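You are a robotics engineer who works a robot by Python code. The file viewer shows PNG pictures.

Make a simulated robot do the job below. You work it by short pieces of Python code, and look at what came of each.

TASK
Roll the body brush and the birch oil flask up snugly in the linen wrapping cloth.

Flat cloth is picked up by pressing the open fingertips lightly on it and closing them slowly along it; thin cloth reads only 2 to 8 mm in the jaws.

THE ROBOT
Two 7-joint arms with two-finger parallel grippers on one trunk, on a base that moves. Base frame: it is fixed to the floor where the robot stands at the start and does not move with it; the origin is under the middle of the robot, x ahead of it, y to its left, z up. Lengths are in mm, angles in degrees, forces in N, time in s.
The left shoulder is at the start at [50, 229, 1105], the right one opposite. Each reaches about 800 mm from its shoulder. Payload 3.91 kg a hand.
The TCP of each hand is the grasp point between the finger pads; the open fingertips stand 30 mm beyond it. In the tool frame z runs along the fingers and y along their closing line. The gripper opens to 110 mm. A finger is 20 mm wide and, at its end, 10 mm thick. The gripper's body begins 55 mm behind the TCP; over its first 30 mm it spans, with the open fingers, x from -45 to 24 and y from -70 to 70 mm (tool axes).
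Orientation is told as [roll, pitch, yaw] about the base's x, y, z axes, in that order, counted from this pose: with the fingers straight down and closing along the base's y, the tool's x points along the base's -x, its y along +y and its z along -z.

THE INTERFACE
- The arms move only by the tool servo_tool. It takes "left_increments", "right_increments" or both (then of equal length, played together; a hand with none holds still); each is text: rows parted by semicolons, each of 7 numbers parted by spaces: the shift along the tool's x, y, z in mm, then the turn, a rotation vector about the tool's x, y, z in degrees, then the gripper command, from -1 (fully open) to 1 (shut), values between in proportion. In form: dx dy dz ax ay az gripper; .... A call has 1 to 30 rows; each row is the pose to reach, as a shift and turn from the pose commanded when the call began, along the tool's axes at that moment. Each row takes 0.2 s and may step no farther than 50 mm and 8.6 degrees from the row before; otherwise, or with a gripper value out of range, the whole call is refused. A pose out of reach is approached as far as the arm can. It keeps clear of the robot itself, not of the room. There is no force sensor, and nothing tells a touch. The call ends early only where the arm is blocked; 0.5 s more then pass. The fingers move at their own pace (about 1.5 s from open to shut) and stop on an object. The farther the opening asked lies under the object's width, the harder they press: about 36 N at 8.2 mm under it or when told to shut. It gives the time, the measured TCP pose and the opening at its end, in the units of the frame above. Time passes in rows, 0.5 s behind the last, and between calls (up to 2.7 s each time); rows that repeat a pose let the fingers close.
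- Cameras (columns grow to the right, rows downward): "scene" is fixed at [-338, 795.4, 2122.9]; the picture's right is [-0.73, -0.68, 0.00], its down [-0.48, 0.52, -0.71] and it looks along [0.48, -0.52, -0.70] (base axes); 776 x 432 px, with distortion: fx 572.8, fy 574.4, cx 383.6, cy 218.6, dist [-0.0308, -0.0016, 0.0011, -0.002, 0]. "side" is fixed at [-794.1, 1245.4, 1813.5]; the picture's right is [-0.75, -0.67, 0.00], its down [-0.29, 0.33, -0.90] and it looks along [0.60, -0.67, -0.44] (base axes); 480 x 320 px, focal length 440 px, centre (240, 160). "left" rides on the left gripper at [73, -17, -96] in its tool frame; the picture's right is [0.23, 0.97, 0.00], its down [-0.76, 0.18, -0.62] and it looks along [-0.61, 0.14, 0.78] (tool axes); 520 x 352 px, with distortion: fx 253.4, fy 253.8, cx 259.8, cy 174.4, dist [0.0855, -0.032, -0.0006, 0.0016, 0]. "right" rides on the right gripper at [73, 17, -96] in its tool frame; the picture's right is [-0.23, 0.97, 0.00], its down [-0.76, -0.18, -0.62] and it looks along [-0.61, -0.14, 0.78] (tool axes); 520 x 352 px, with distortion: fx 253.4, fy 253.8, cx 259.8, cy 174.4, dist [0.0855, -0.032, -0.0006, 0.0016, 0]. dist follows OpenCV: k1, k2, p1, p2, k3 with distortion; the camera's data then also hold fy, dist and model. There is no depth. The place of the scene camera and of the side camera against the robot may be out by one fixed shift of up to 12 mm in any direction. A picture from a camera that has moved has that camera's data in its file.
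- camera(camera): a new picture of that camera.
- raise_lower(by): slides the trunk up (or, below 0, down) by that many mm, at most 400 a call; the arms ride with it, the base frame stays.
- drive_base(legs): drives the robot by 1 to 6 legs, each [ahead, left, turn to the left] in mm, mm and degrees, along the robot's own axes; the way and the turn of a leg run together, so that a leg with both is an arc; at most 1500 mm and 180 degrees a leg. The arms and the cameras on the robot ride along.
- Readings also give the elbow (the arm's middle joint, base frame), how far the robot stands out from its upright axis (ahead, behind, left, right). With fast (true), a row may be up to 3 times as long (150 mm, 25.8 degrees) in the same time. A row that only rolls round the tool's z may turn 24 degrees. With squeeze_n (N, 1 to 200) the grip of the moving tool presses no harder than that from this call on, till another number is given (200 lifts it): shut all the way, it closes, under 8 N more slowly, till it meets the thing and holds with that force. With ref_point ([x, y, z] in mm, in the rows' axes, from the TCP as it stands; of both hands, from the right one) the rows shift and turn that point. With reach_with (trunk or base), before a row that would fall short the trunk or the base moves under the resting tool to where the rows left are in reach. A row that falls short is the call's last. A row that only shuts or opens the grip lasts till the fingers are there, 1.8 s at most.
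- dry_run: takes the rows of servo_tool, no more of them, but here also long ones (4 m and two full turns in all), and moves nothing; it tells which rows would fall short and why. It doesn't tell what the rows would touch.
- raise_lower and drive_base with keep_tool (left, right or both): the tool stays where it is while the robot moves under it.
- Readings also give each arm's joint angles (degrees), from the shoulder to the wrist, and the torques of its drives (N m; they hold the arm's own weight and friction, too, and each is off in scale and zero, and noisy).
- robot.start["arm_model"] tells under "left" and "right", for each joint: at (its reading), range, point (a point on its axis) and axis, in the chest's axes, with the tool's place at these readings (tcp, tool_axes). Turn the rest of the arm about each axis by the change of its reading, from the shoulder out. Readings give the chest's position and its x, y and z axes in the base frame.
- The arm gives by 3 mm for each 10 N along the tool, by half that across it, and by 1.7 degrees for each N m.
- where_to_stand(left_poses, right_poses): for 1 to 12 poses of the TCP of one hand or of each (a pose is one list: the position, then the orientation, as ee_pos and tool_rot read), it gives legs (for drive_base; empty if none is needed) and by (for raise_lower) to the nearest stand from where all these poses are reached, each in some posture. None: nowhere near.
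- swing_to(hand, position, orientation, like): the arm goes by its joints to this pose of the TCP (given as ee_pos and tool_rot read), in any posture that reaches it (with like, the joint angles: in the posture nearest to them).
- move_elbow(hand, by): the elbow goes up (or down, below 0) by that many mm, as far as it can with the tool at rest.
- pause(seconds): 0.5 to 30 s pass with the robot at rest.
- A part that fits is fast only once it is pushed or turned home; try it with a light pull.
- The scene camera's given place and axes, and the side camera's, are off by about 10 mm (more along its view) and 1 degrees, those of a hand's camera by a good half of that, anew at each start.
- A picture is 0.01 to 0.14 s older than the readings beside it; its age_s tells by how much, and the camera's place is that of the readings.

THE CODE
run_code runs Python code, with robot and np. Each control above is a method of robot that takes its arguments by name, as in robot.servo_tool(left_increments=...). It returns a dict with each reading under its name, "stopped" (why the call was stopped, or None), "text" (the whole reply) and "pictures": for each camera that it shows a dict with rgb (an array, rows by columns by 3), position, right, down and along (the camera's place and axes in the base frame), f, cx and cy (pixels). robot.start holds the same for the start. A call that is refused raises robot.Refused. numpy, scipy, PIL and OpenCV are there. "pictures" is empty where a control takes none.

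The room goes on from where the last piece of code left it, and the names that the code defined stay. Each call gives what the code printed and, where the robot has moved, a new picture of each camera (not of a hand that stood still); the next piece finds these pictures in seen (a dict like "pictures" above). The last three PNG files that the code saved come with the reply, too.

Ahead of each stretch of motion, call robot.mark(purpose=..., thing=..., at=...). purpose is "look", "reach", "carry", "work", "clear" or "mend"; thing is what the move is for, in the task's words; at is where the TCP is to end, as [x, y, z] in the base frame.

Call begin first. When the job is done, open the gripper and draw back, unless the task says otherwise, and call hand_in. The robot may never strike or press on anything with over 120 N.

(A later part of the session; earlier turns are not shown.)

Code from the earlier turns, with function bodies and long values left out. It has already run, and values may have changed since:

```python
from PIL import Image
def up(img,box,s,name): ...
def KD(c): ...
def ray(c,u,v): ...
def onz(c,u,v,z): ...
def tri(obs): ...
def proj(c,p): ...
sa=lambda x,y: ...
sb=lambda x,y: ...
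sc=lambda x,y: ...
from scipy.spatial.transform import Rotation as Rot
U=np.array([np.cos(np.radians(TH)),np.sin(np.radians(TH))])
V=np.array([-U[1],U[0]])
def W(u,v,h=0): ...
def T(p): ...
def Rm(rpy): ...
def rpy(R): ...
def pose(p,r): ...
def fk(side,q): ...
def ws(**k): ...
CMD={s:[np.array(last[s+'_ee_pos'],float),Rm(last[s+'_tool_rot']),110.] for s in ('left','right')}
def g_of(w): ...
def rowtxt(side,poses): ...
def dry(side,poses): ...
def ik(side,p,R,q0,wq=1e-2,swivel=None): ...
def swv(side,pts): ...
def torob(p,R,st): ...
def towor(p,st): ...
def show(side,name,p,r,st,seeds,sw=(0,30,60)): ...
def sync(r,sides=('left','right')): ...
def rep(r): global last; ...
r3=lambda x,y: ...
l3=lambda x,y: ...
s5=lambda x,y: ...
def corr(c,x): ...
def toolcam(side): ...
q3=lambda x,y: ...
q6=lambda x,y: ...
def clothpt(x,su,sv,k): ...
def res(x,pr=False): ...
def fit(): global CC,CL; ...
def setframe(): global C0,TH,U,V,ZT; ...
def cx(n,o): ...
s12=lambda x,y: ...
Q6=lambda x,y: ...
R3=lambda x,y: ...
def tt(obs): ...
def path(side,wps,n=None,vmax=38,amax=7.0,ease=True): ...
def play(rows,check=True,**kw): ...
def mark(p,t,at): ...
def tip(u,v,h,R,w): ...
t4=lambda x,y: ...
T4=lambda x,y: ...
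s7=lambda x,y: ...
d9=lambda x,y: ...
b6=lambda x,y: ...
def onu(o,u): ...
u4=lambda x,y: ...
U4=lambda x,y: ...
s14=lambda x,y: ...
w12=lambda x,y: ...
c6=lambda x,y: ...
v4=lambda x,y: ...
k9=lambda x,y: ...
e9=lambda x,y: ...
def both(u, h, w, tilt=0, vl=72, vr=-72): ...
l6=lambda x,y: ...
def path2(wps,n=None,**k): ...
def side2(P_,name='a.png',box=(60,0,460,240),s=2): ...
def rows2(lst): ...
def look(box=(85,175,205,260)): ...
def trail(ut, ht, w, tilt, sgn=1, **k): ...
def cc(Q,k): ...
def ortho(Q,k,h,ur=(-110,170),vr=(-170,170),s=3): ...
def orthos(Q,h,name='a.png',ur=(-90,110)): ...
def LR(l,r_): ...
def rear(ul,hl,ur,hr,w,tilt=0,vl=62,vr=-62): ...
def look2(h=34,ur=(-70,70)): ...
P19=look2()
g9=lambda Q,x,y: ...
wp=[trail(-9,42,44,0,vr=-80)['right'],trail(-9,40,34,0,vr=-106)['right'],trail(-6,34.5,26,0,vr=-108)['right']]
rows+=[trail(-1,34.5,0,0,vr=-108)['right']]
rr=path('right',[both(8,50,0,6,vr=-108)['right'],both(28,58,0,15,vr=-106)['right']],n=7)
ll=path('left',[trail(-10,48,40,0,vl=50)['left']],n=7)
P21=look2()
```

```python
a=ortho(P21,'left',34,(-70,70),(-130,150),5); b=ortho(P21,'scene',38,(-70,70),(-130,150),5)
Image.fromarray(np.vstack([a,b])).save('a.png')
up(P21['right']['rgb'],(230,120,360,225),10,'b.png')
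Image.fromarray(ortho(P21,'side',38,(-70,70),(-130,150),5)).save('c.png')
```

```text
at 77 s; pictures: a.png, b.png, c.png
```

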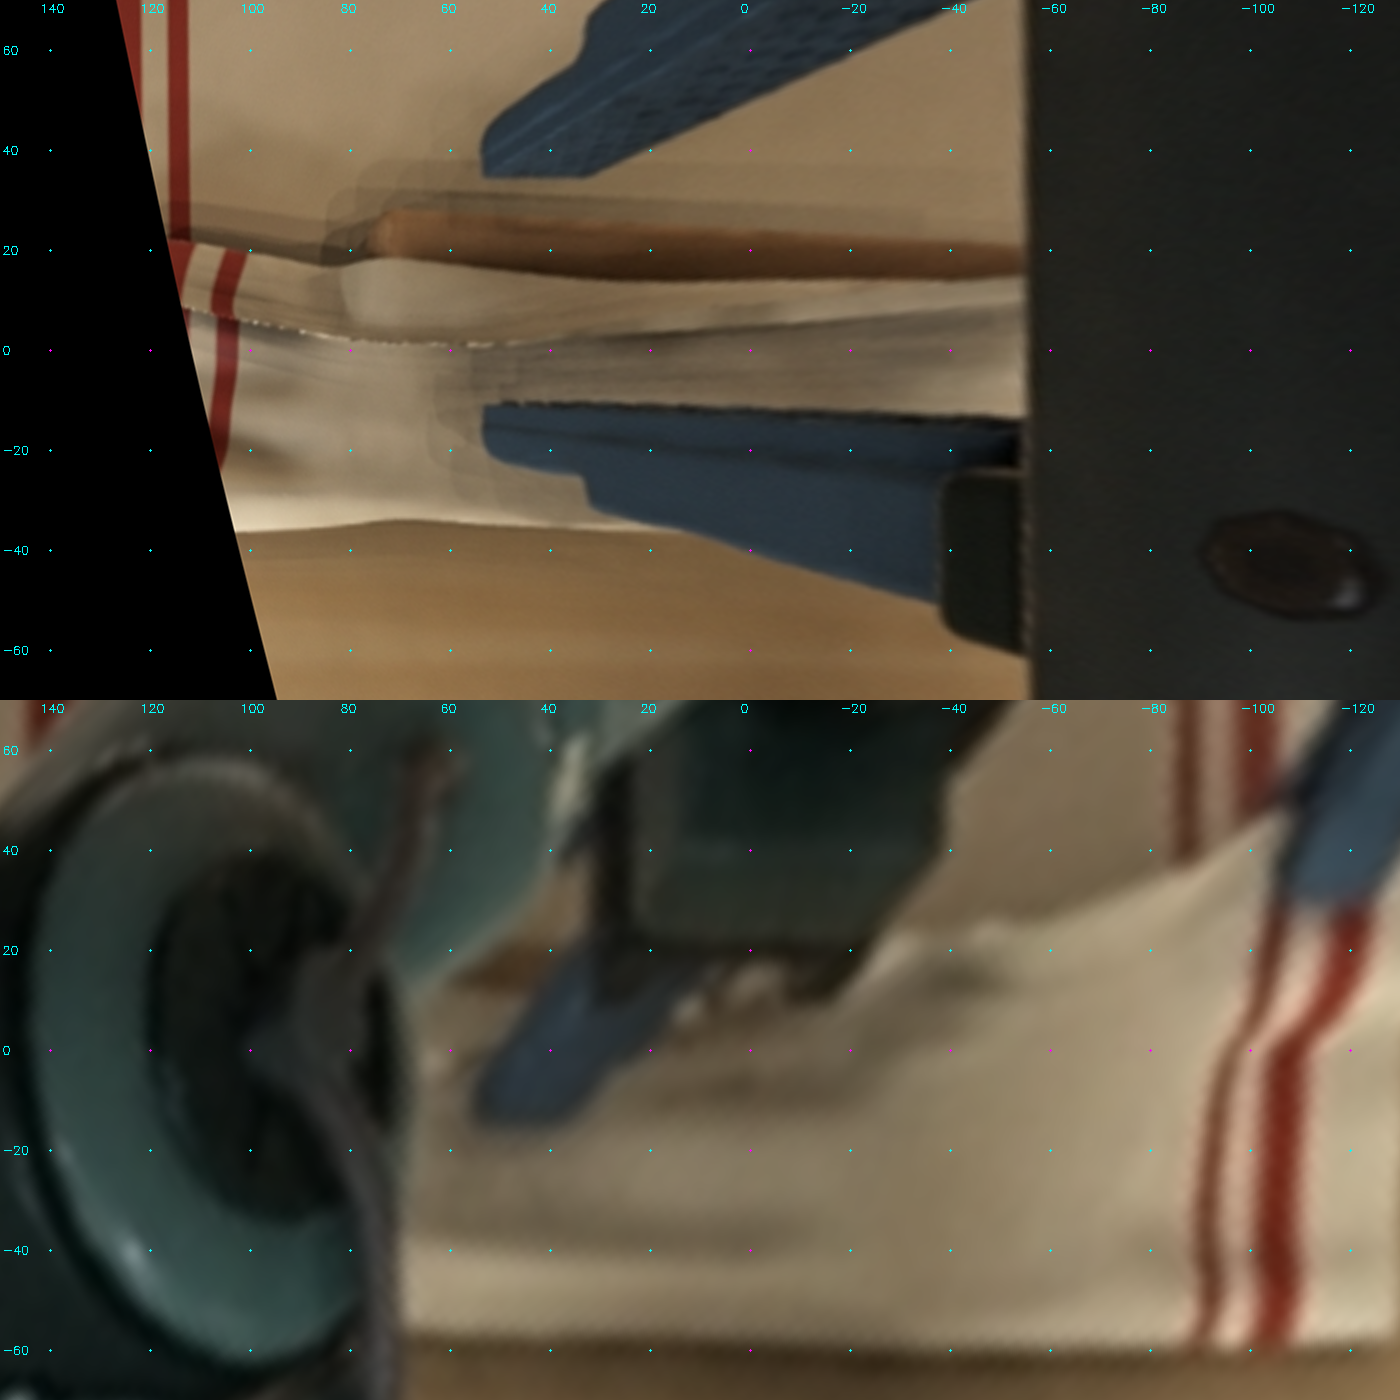

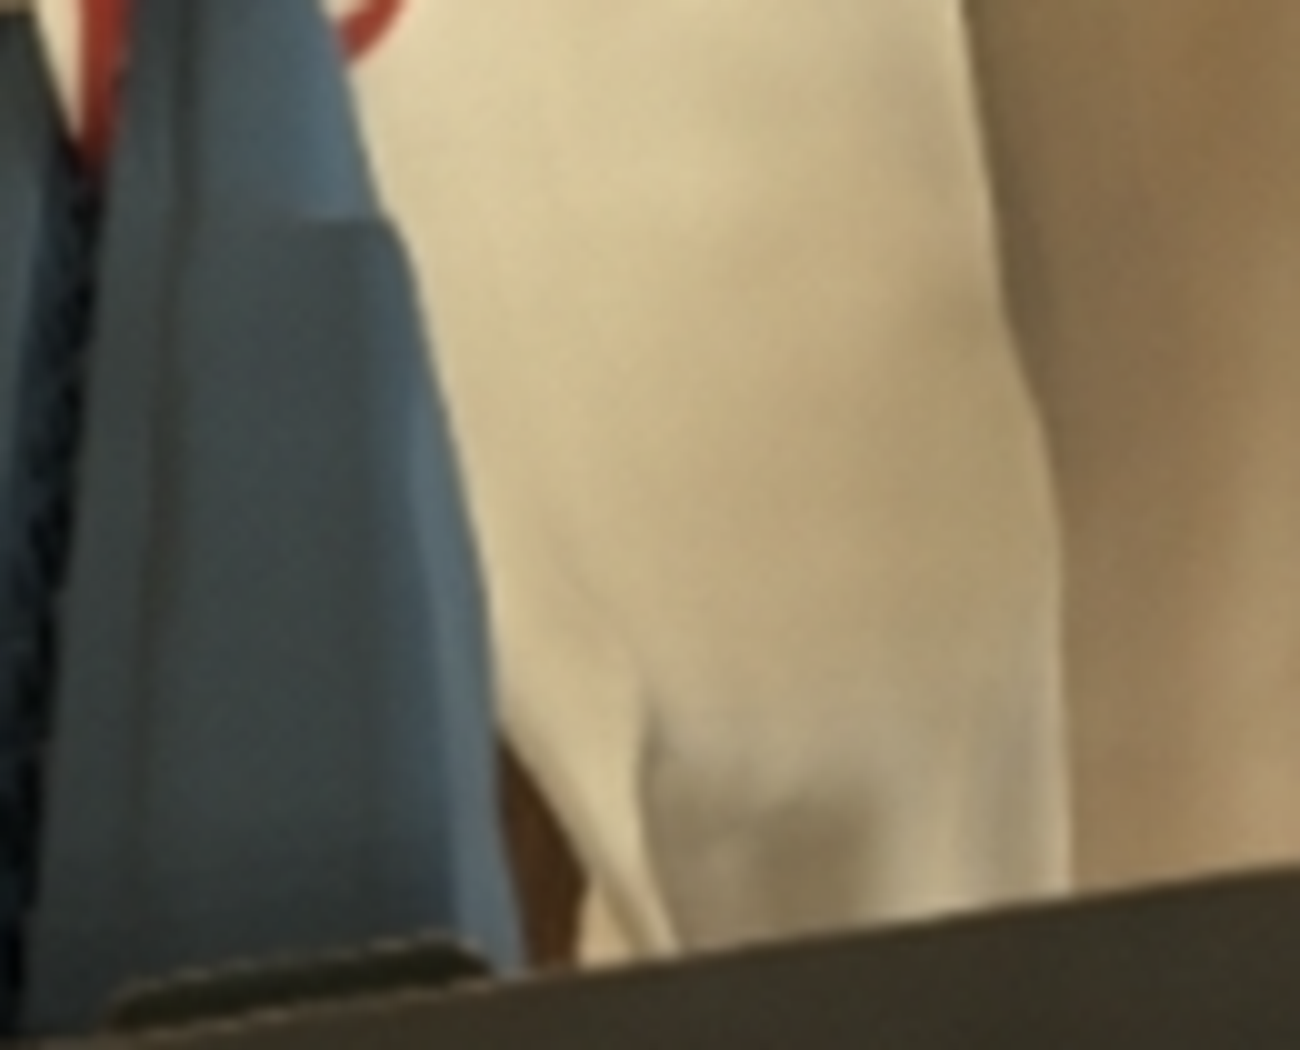

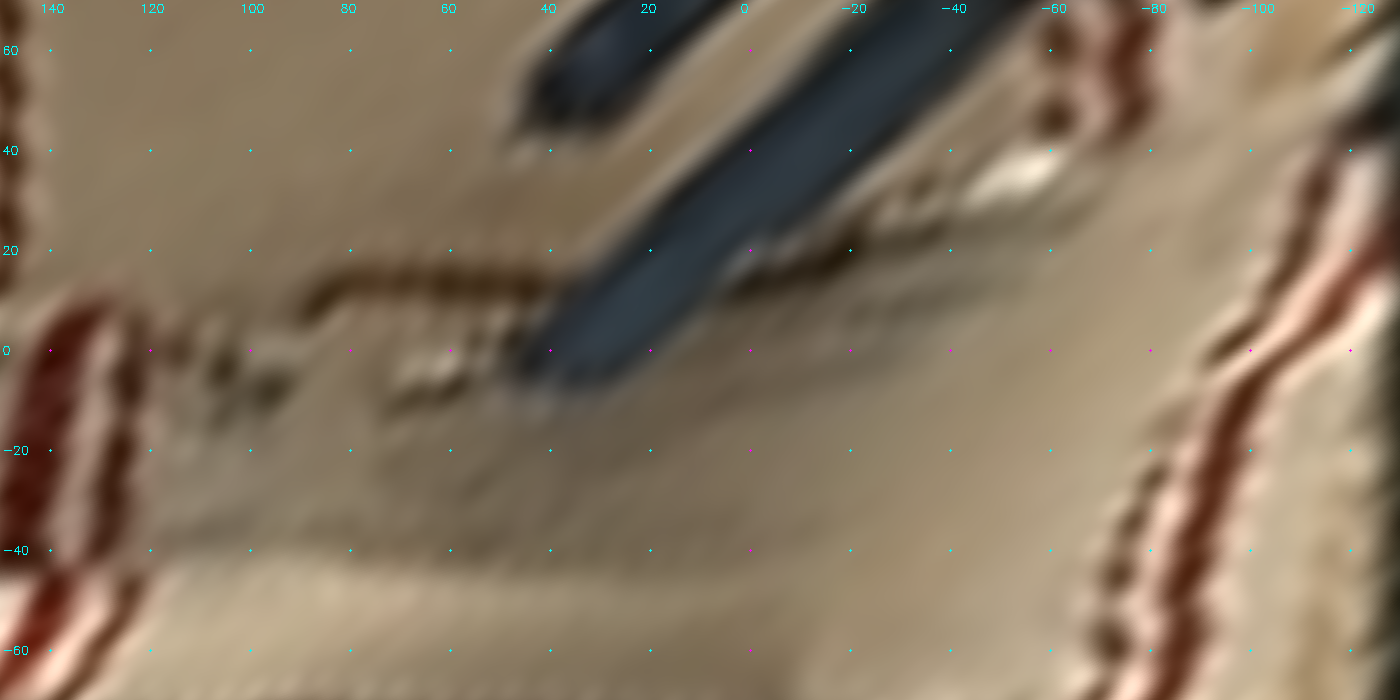

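```python
def lean(x,a):   # lean the wrist toward -v (a>0) about the fingertips
    p,R,w=x; t=p+30*R[:,2]; R2=Rot.from_rotvec(np.r_[U,0]*np.radians(a)).as_matrix()@R; return (t-30*R2[:,2],R2,w)
print(lean(both(0,0,0)['right'],10)[1][:2,2]@V)
mark('mend','linen wrapping cloth',trail(11,33,30,0,vl=45)['left'][0])
ll=[trail(u,h,w,0,vl=v)['left'] for u,h,v,w in [(-10,49,40,38),(-9,49,26,35),(-8,46,13,32),(-6,39,7,30),(-2,34.5,6,30),(4,33.5,7,30),(9,33.5,12,30),(11,33.5,22,30),(12,33,33,30),(12,33,43,30)]]
rr=path('right',[lean(both(35,54,0,16,vr=-108)['right'],10)],n=4); rr+=[rr[-1]]*(len(ll)-4)
r=play({'left':ll,'right':rr})
P22=look2()
```

```text
0.17364817766693033
t 79.8 stopped None base [52.2, 211.9, 22.9] out [612.0, 295.0, 380.0, 390.0] chest [51.0, 212.3, 1105.7]
  left [496.5, 493.3, 910.7] [0.1, 0.0, -75.6] w 29.7 uvh [27.4 42.7 63.1] elbow [-183.  234.  345.] q [108.6, 17.8, -119.7, 81.0, 112.4, -70.5, -44.0]
  right [550.1, 344.5, 928.9] [15.9, -9.9, 104.2] w 1.8 uvh [  42.4 -114.7   81.3] elbow [ -86. -383.  297.] q [98.0, 20.8, -103.2, 70.7, 119.3, -83.8, -36.4]
  dev left [ 0.5 -0.1  0.1]
  dev right [-0.4 -1.9 -1.1]
at 80 s; pictures: scene, right, left, side, a.png, b.png, c.png
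```

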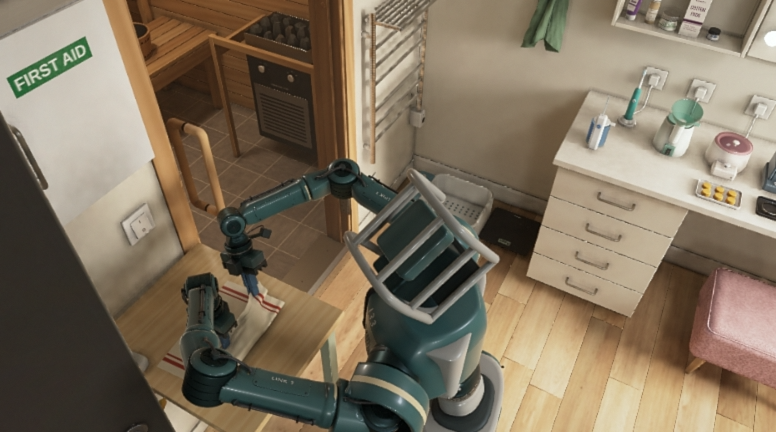

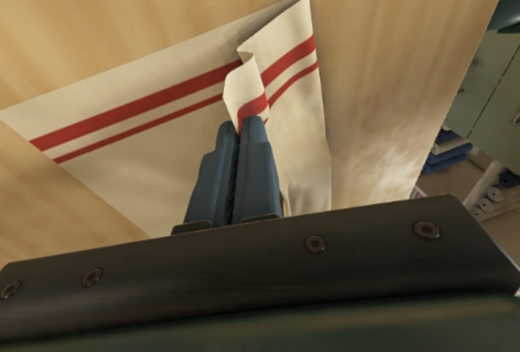

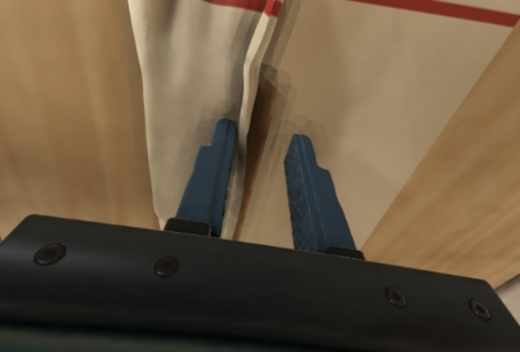

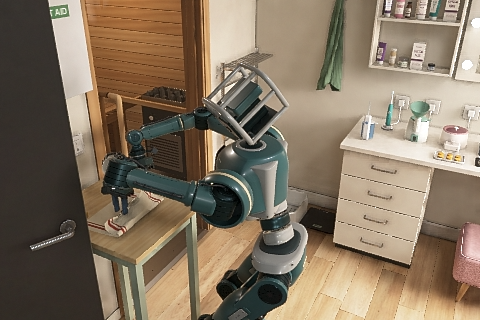

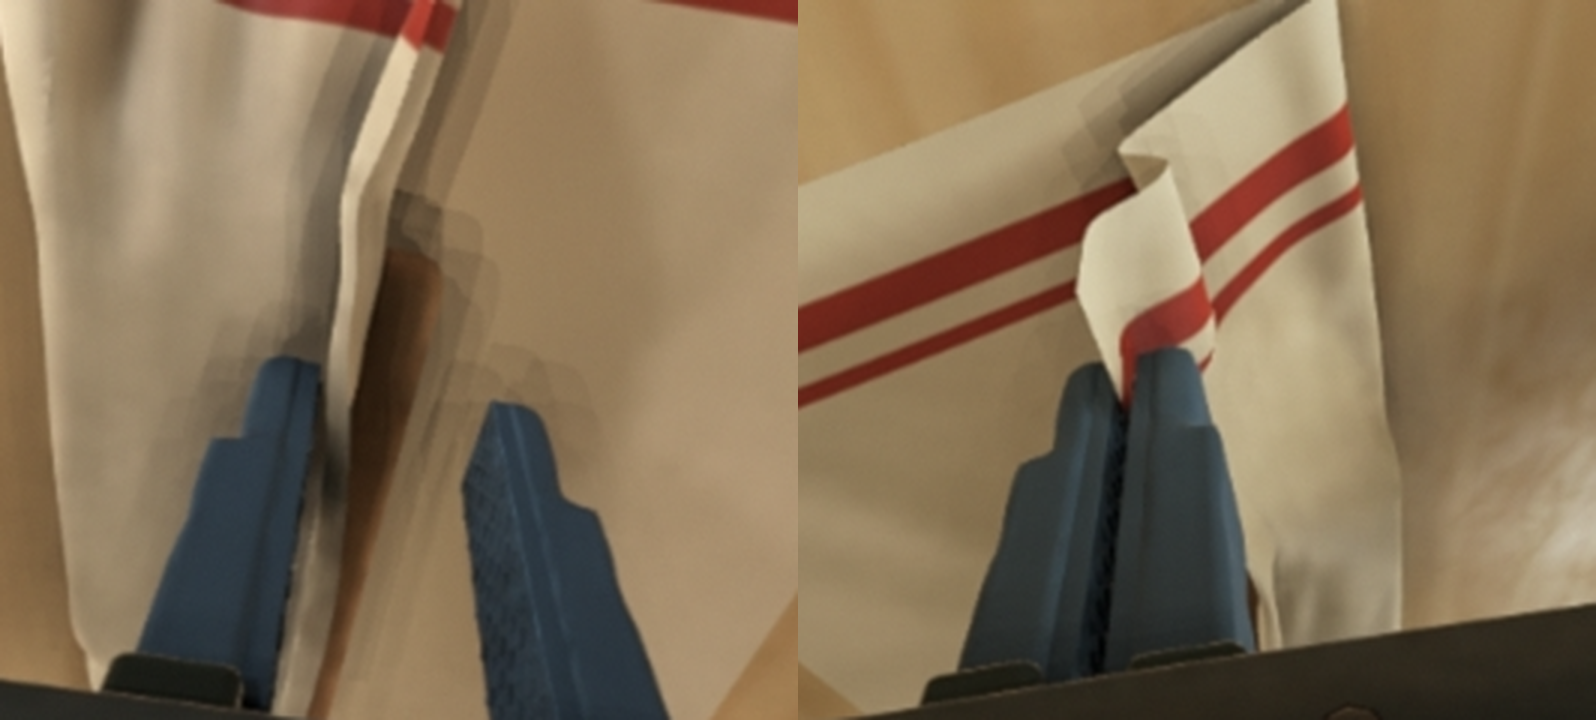

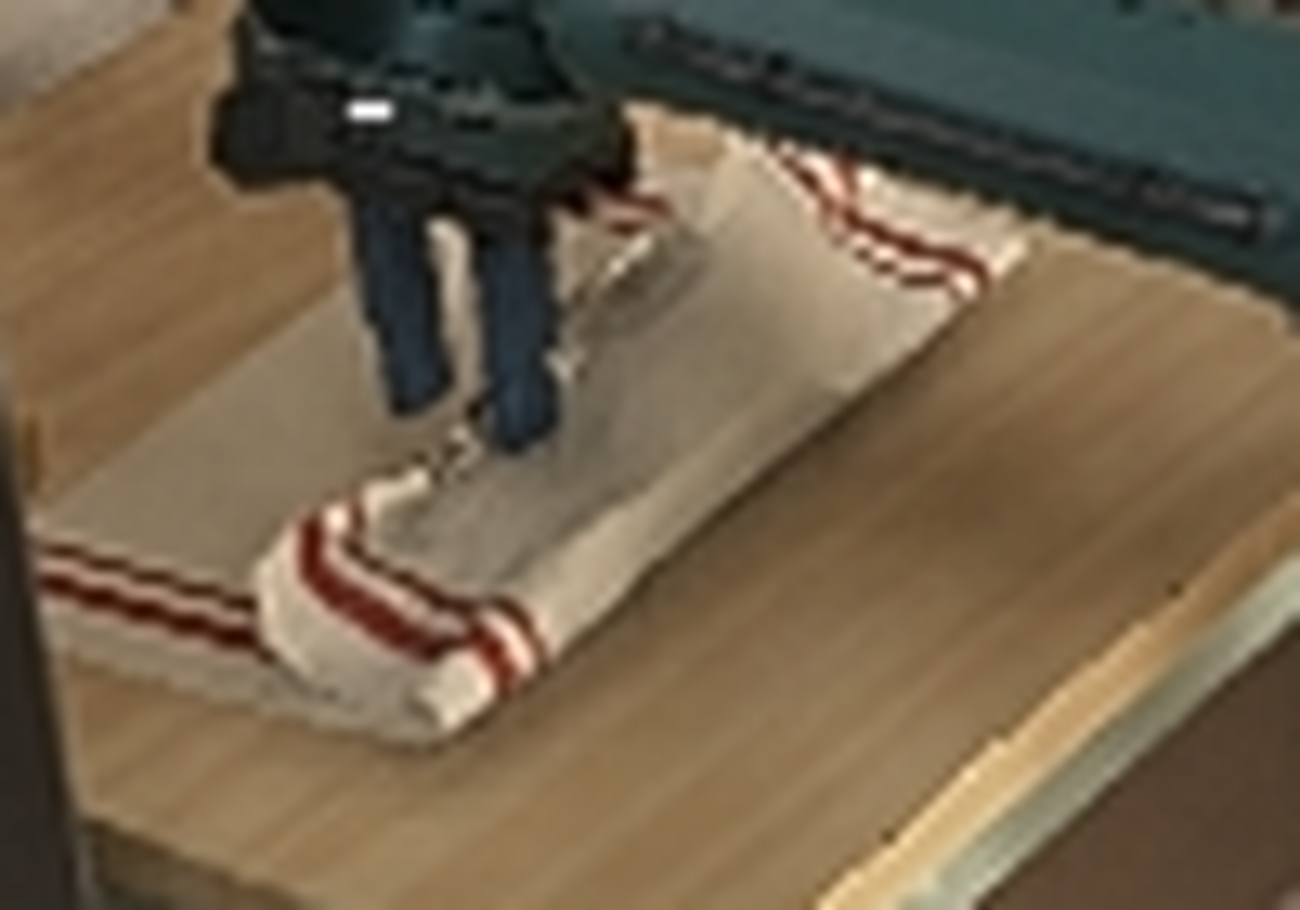

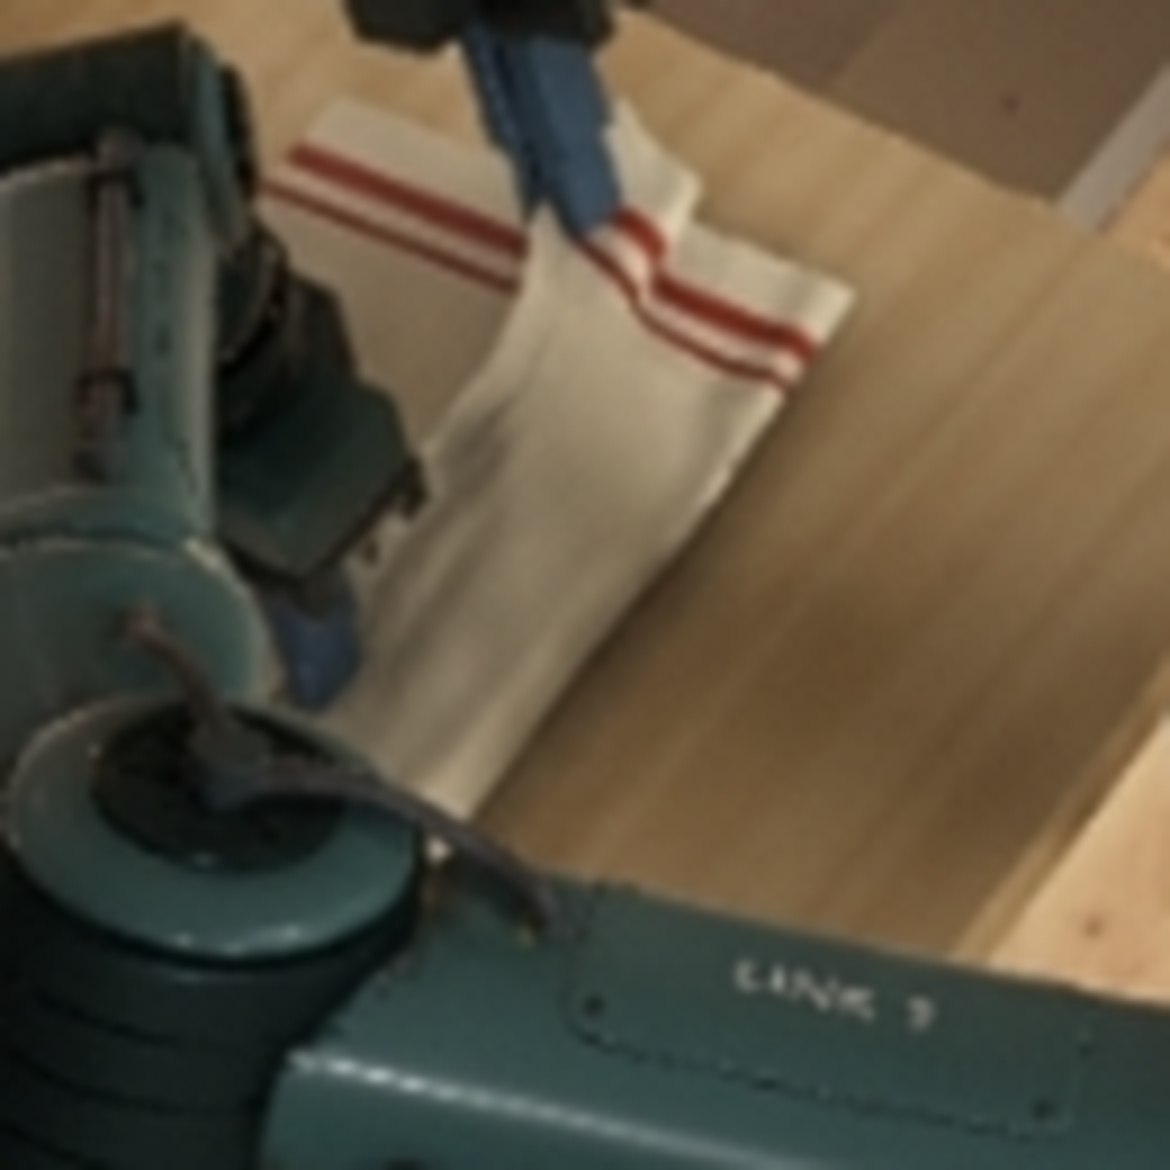

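```python
orthos(P22,1,'a.png',(-70,170))
a=ortho(P22,'left',28,(-70,70),(-130,150),5); b=ortho(P22,'scene',1,(-70,170),(-160,170),4)
Image.fromarray(a).save('b.png');Image.fromarray(b).save('c.png')
```

```text
at 80 s; pictures: a.png, b.png, c.png
```

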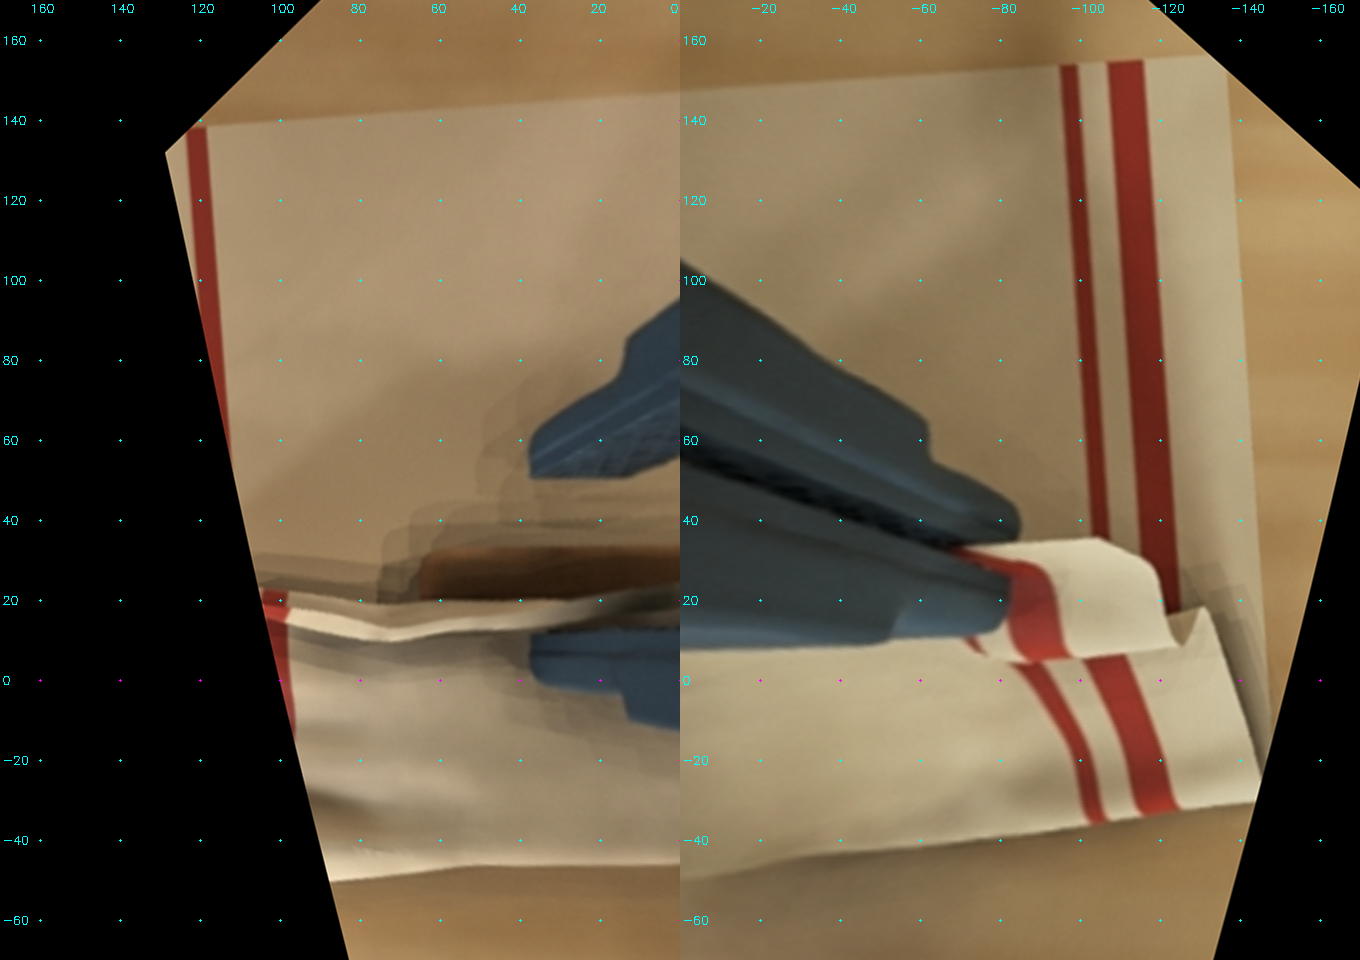

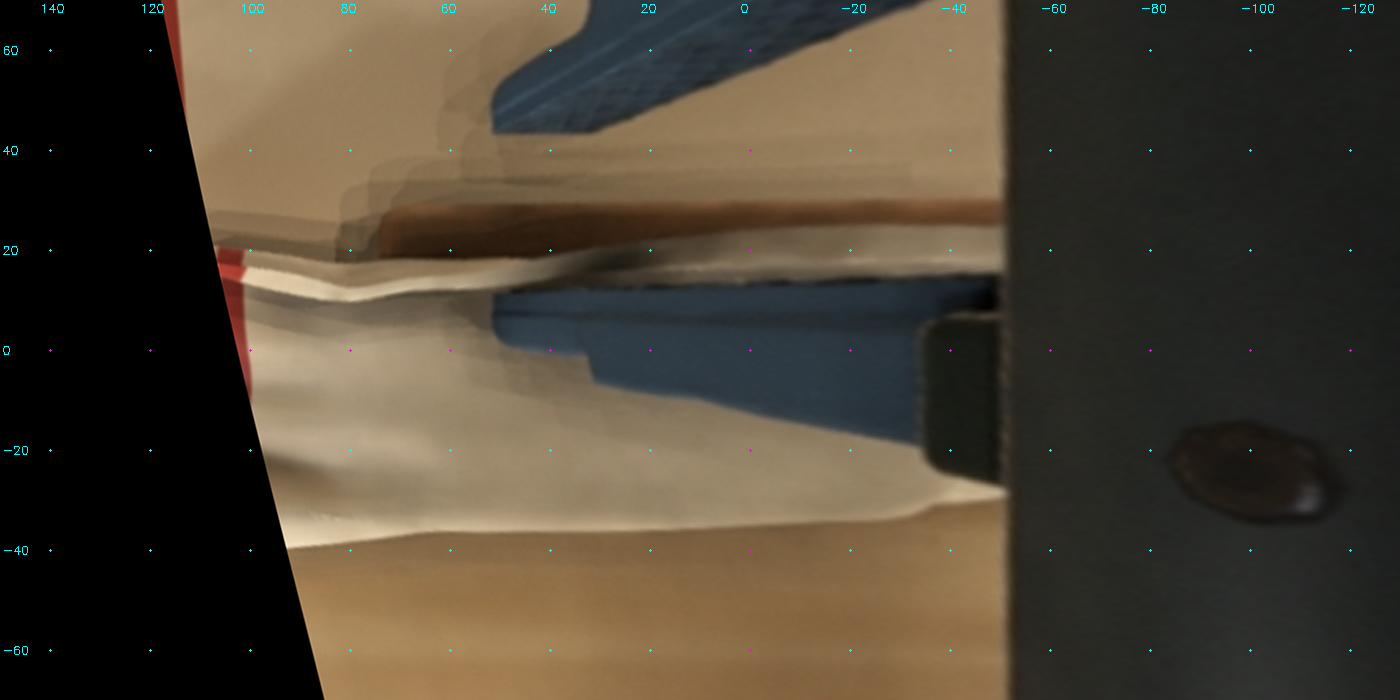

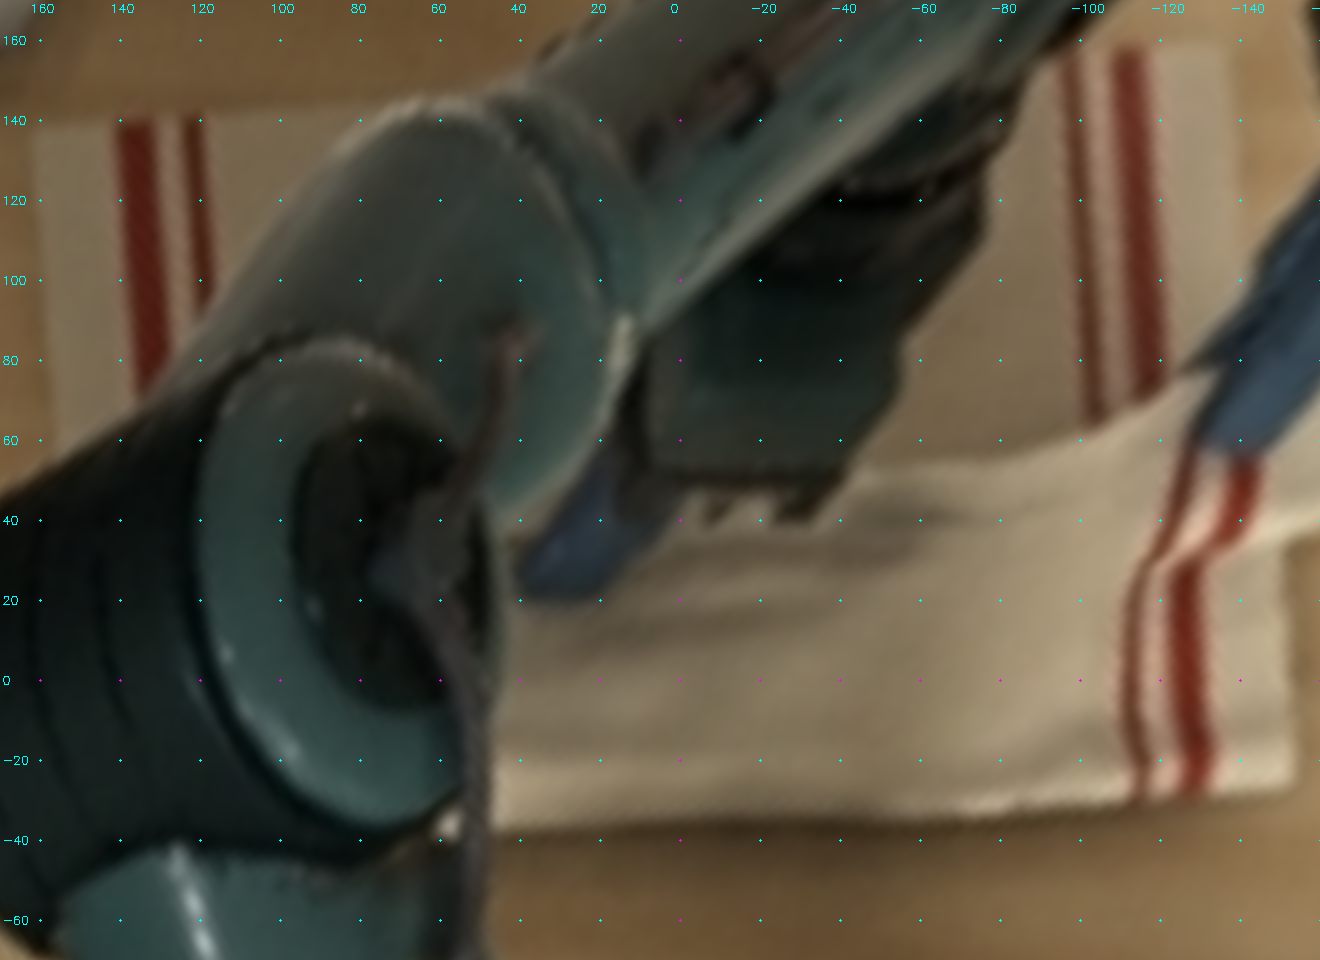

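```python
mark('work','linen wrapping cloth',trail(47,17,30,0,vl=56)['left'][0])
ll=[trail(u,h,30,0,vl=v)['left'] for u,h,v in [(13,33.5,50),(16,33.5,56),(22,33.5,58),(29,33.5,58),(36,33.5,58),(42,33.5,57),(46.5,32.5,56),(48,28,56),(48,22,56),(47.5,17,56)]]
rr=path('right',[lean(both(42,40,0,16,vr=-108)['right'],5),both(45,19,0,12,vr=-107)['right']],n=10)
r=play({'left':ll,'right':rr})
P23=look2()
```

```text
t 82.4 stopped None base [52.2, 211.9, 22.9] out [615.0, 295.0, 366.0, 358.0] chest [53.4, 211.8, 1105.0]
  left [526.9, 515.0, 894.6] [0.1, 0.1, -75.6] w 29.7 uvh [62.3 56.2 47. ] elbow [-174.  219.  325.] q [104.6, 14.8, -119.8, 69.6, 113.3, -71.6, -51.4]
  right [556.8, 353.7, 893.7] [12.1, -0.1, 104.4] w 1.8 uvh [  51.2 -107.5   46.1] elbow [ -79. -351.  286.] q [96.9, 14.1, -107.5, 66.2, 113.1, -84.9, -33.1]
  dev left [-0.3  0.1  0. ]
  dev right [ 0.  -0.5 -2.2]
at 83 s; pictures: scene, right, left, side, a.png, b.png, c.png
```

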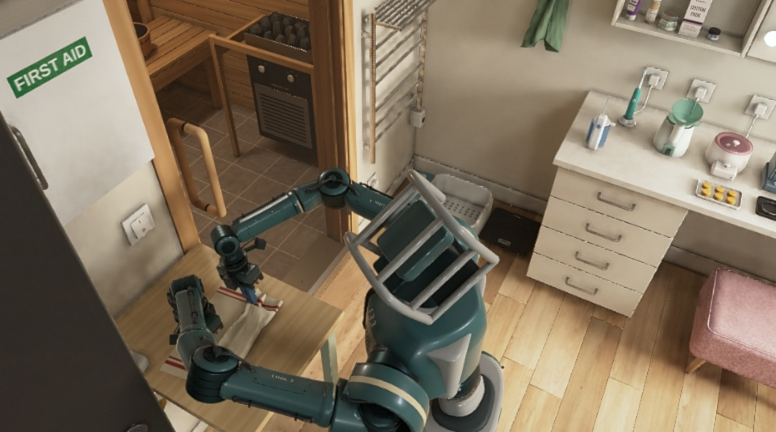

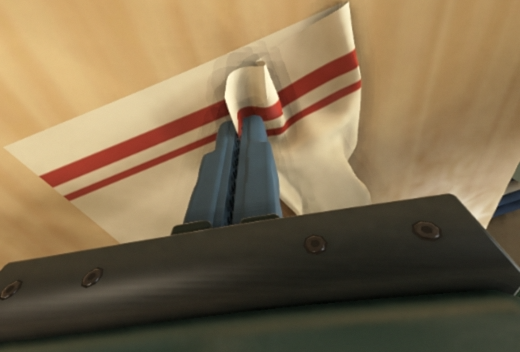

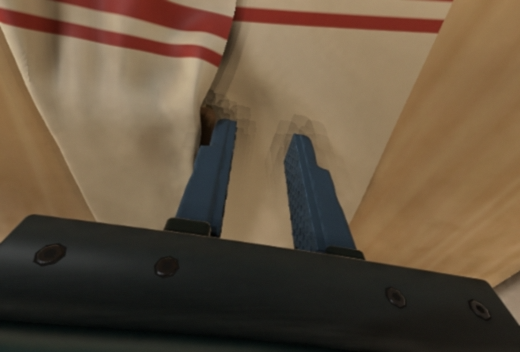

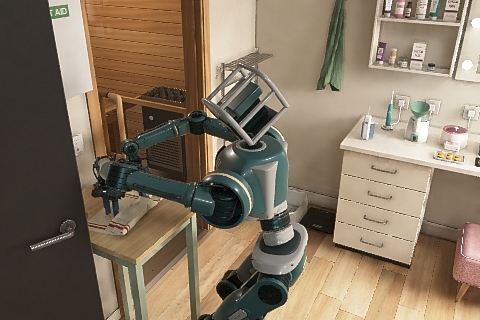

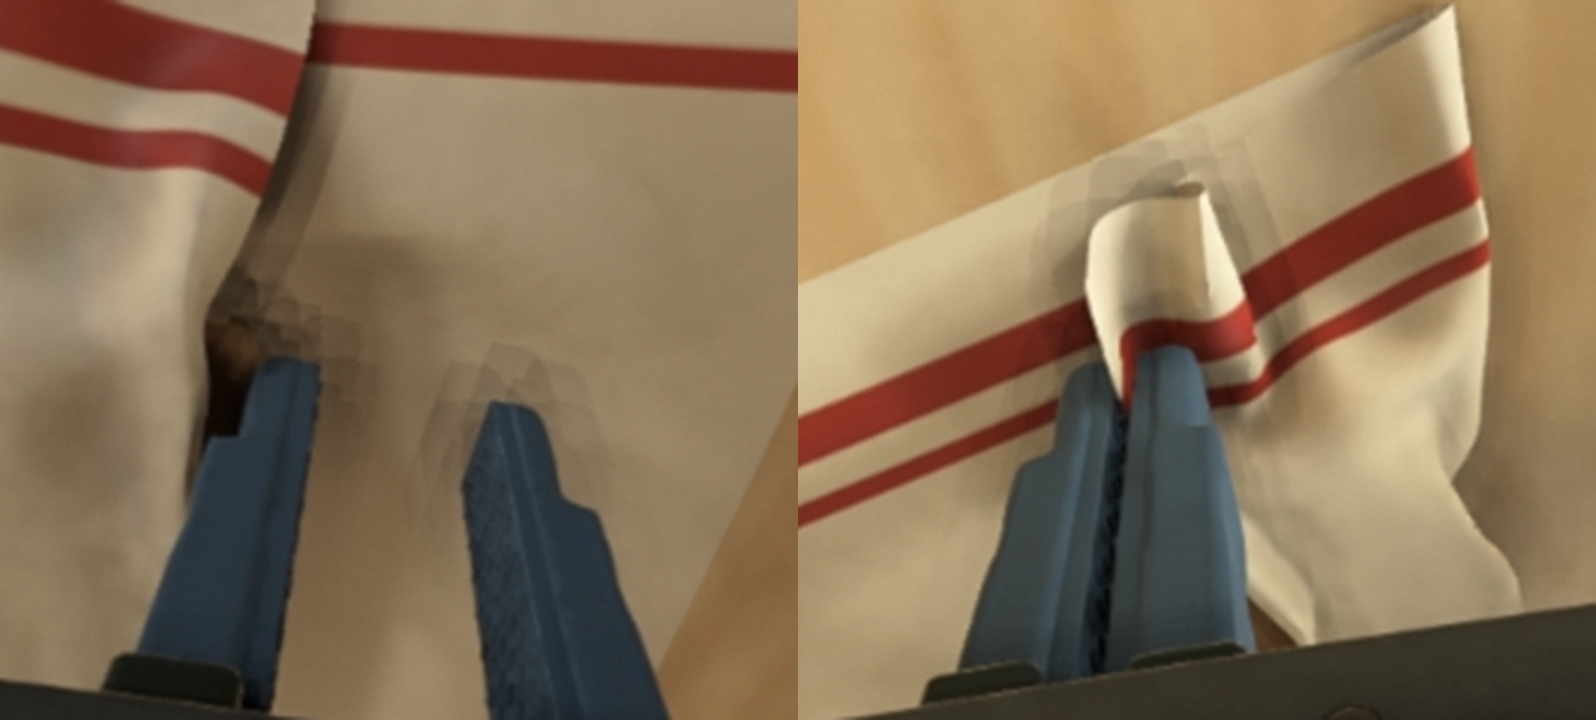

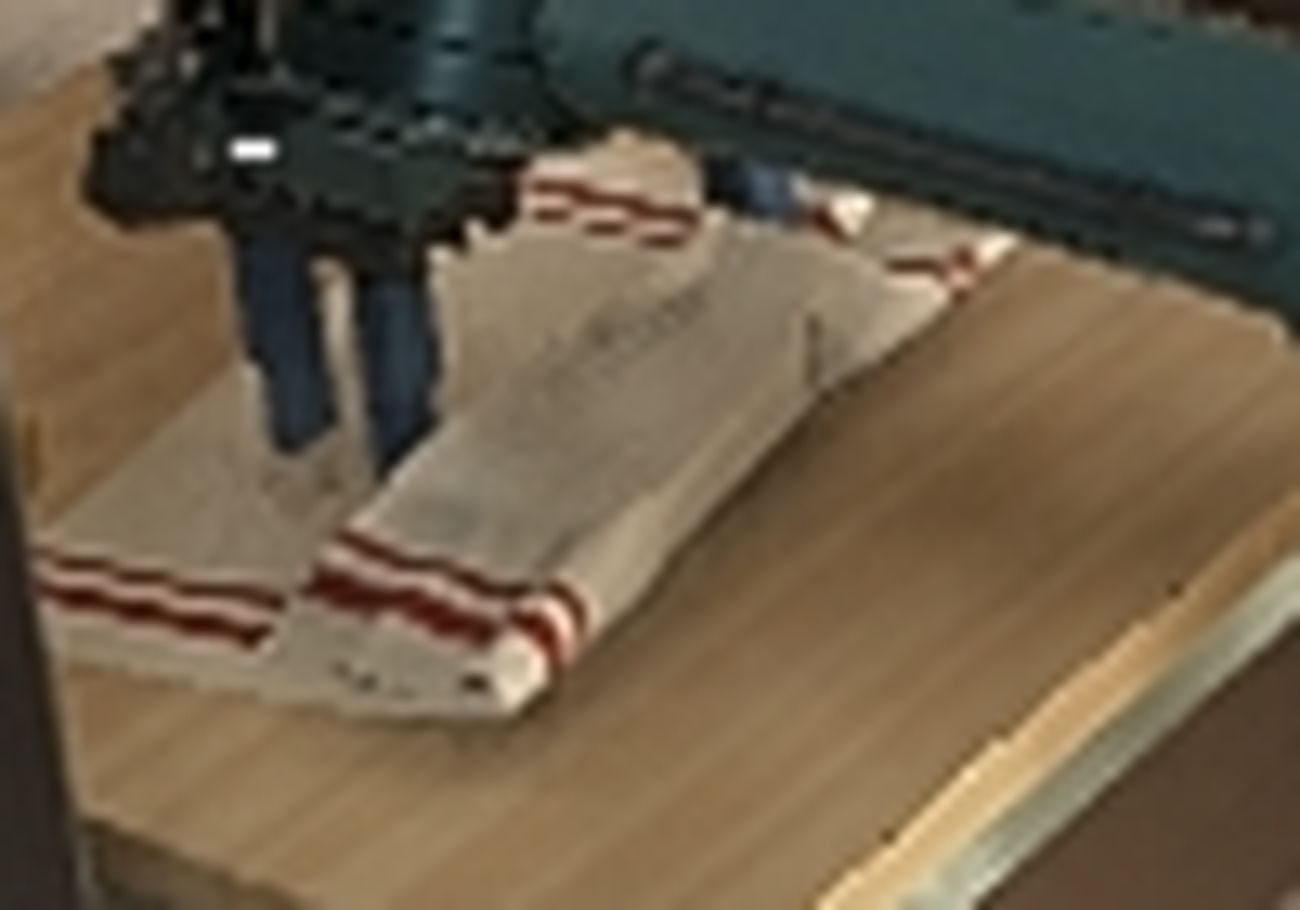

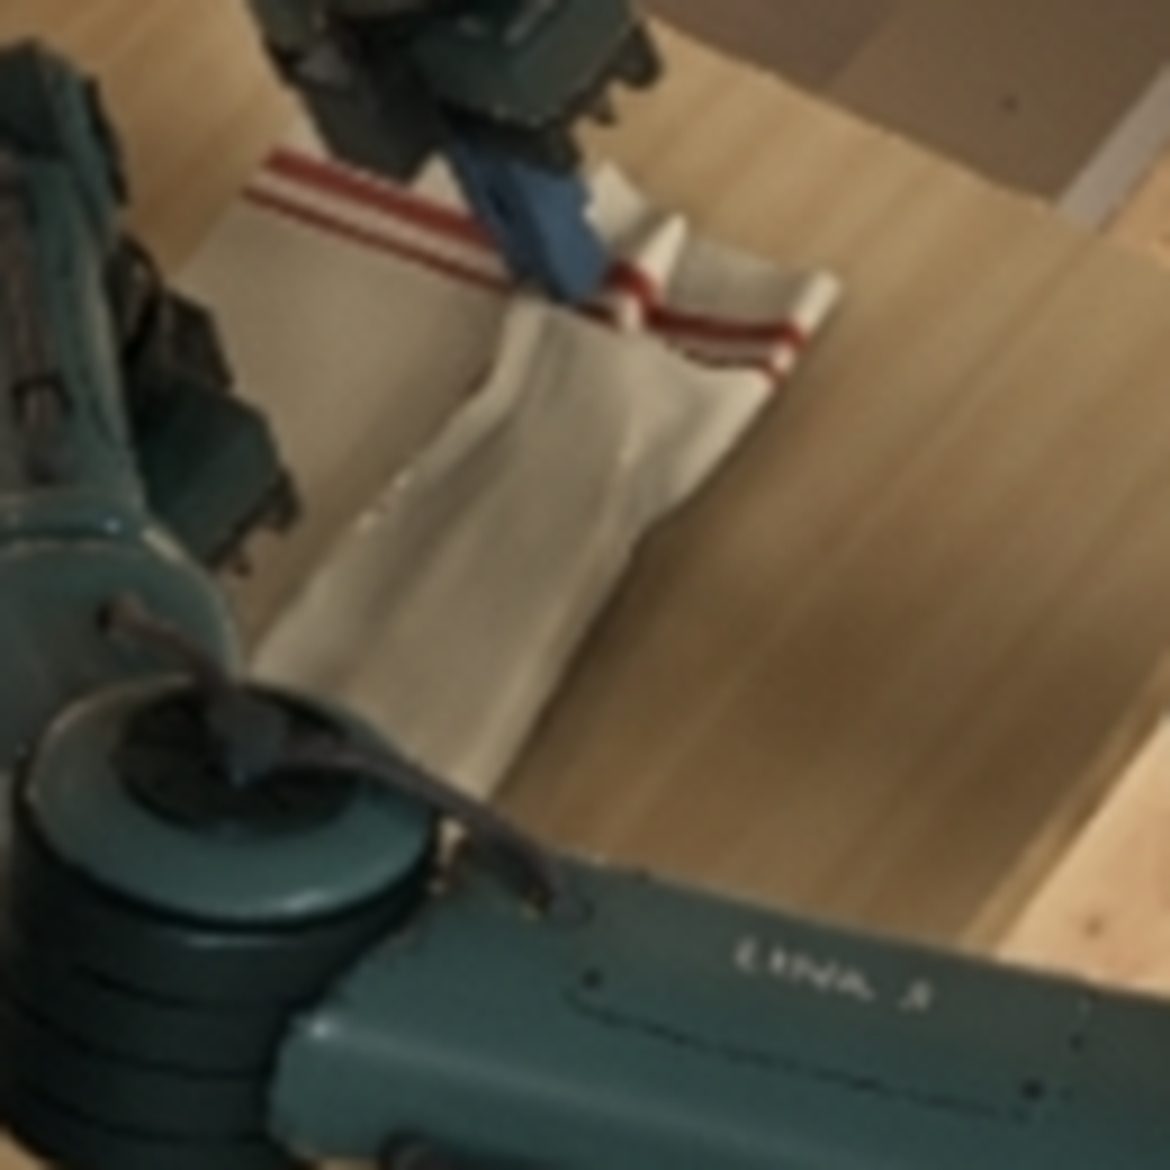

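```python
mark('clear','linen wrapping cloth',both(75,70,30)['left'][0])
rr=[trail(45+i*2.5,19-i*.5,w,12-i*2,vr=-107)['right'] for i,w in enumerate((5,11,17,22))]
c0=CMD['right']; CMD['right']=list(rr[-1]); rr+=path('right',[trail(60,24,26,2,vr=-106)['right'],both(76,70,30,0,vr=-95)['right']],n=6); CMD['right']=c0
ll=path('left',[trail(56,20,30,0,vl=57)['left'],both(74,45,30,0,vl=66)['left'],both(74,70,30,0,vl=90)['left']],n=10)
r=play({'left':ll,'right':rr})
P24=look2(); orthos(P24,28,'a.png',(-70,110)); orthos(P24,1,'b.png',(-20,190))
```

```text
t 85.4 stopped None base [52.2, 211.9, 22.9] out [631.0, 295.0, 379.0, 353.0] chest [52.2, 211.9, 1103.5]
  left [529.3, 550.2, 946.2] [0.1, 0.1, -75.6] w 29.7 uvh [73.3 89.7 98.6] elbow [-181.  234.  347.] q [108.9, 17.4, -118.7, 66.0, 116.3, -77.7, -57.5]
  right [579.7, 371.7, 947.4] [0.0, -0.1, 104.5] w 29.5 uvh [ 77.8 -95.7  99.8] elbow [ -88. -345.  326.] q [104.0, 13.4, -107.6, 68.6, 108.0, -82.0, -29.5]
  dev left [-0.6 -0.4 -1.4]
  dev right [ 1.9 -0.2 -0.2]
at 85 s; pictures: scene, right, left, side, c.png, a.png, b.png
```

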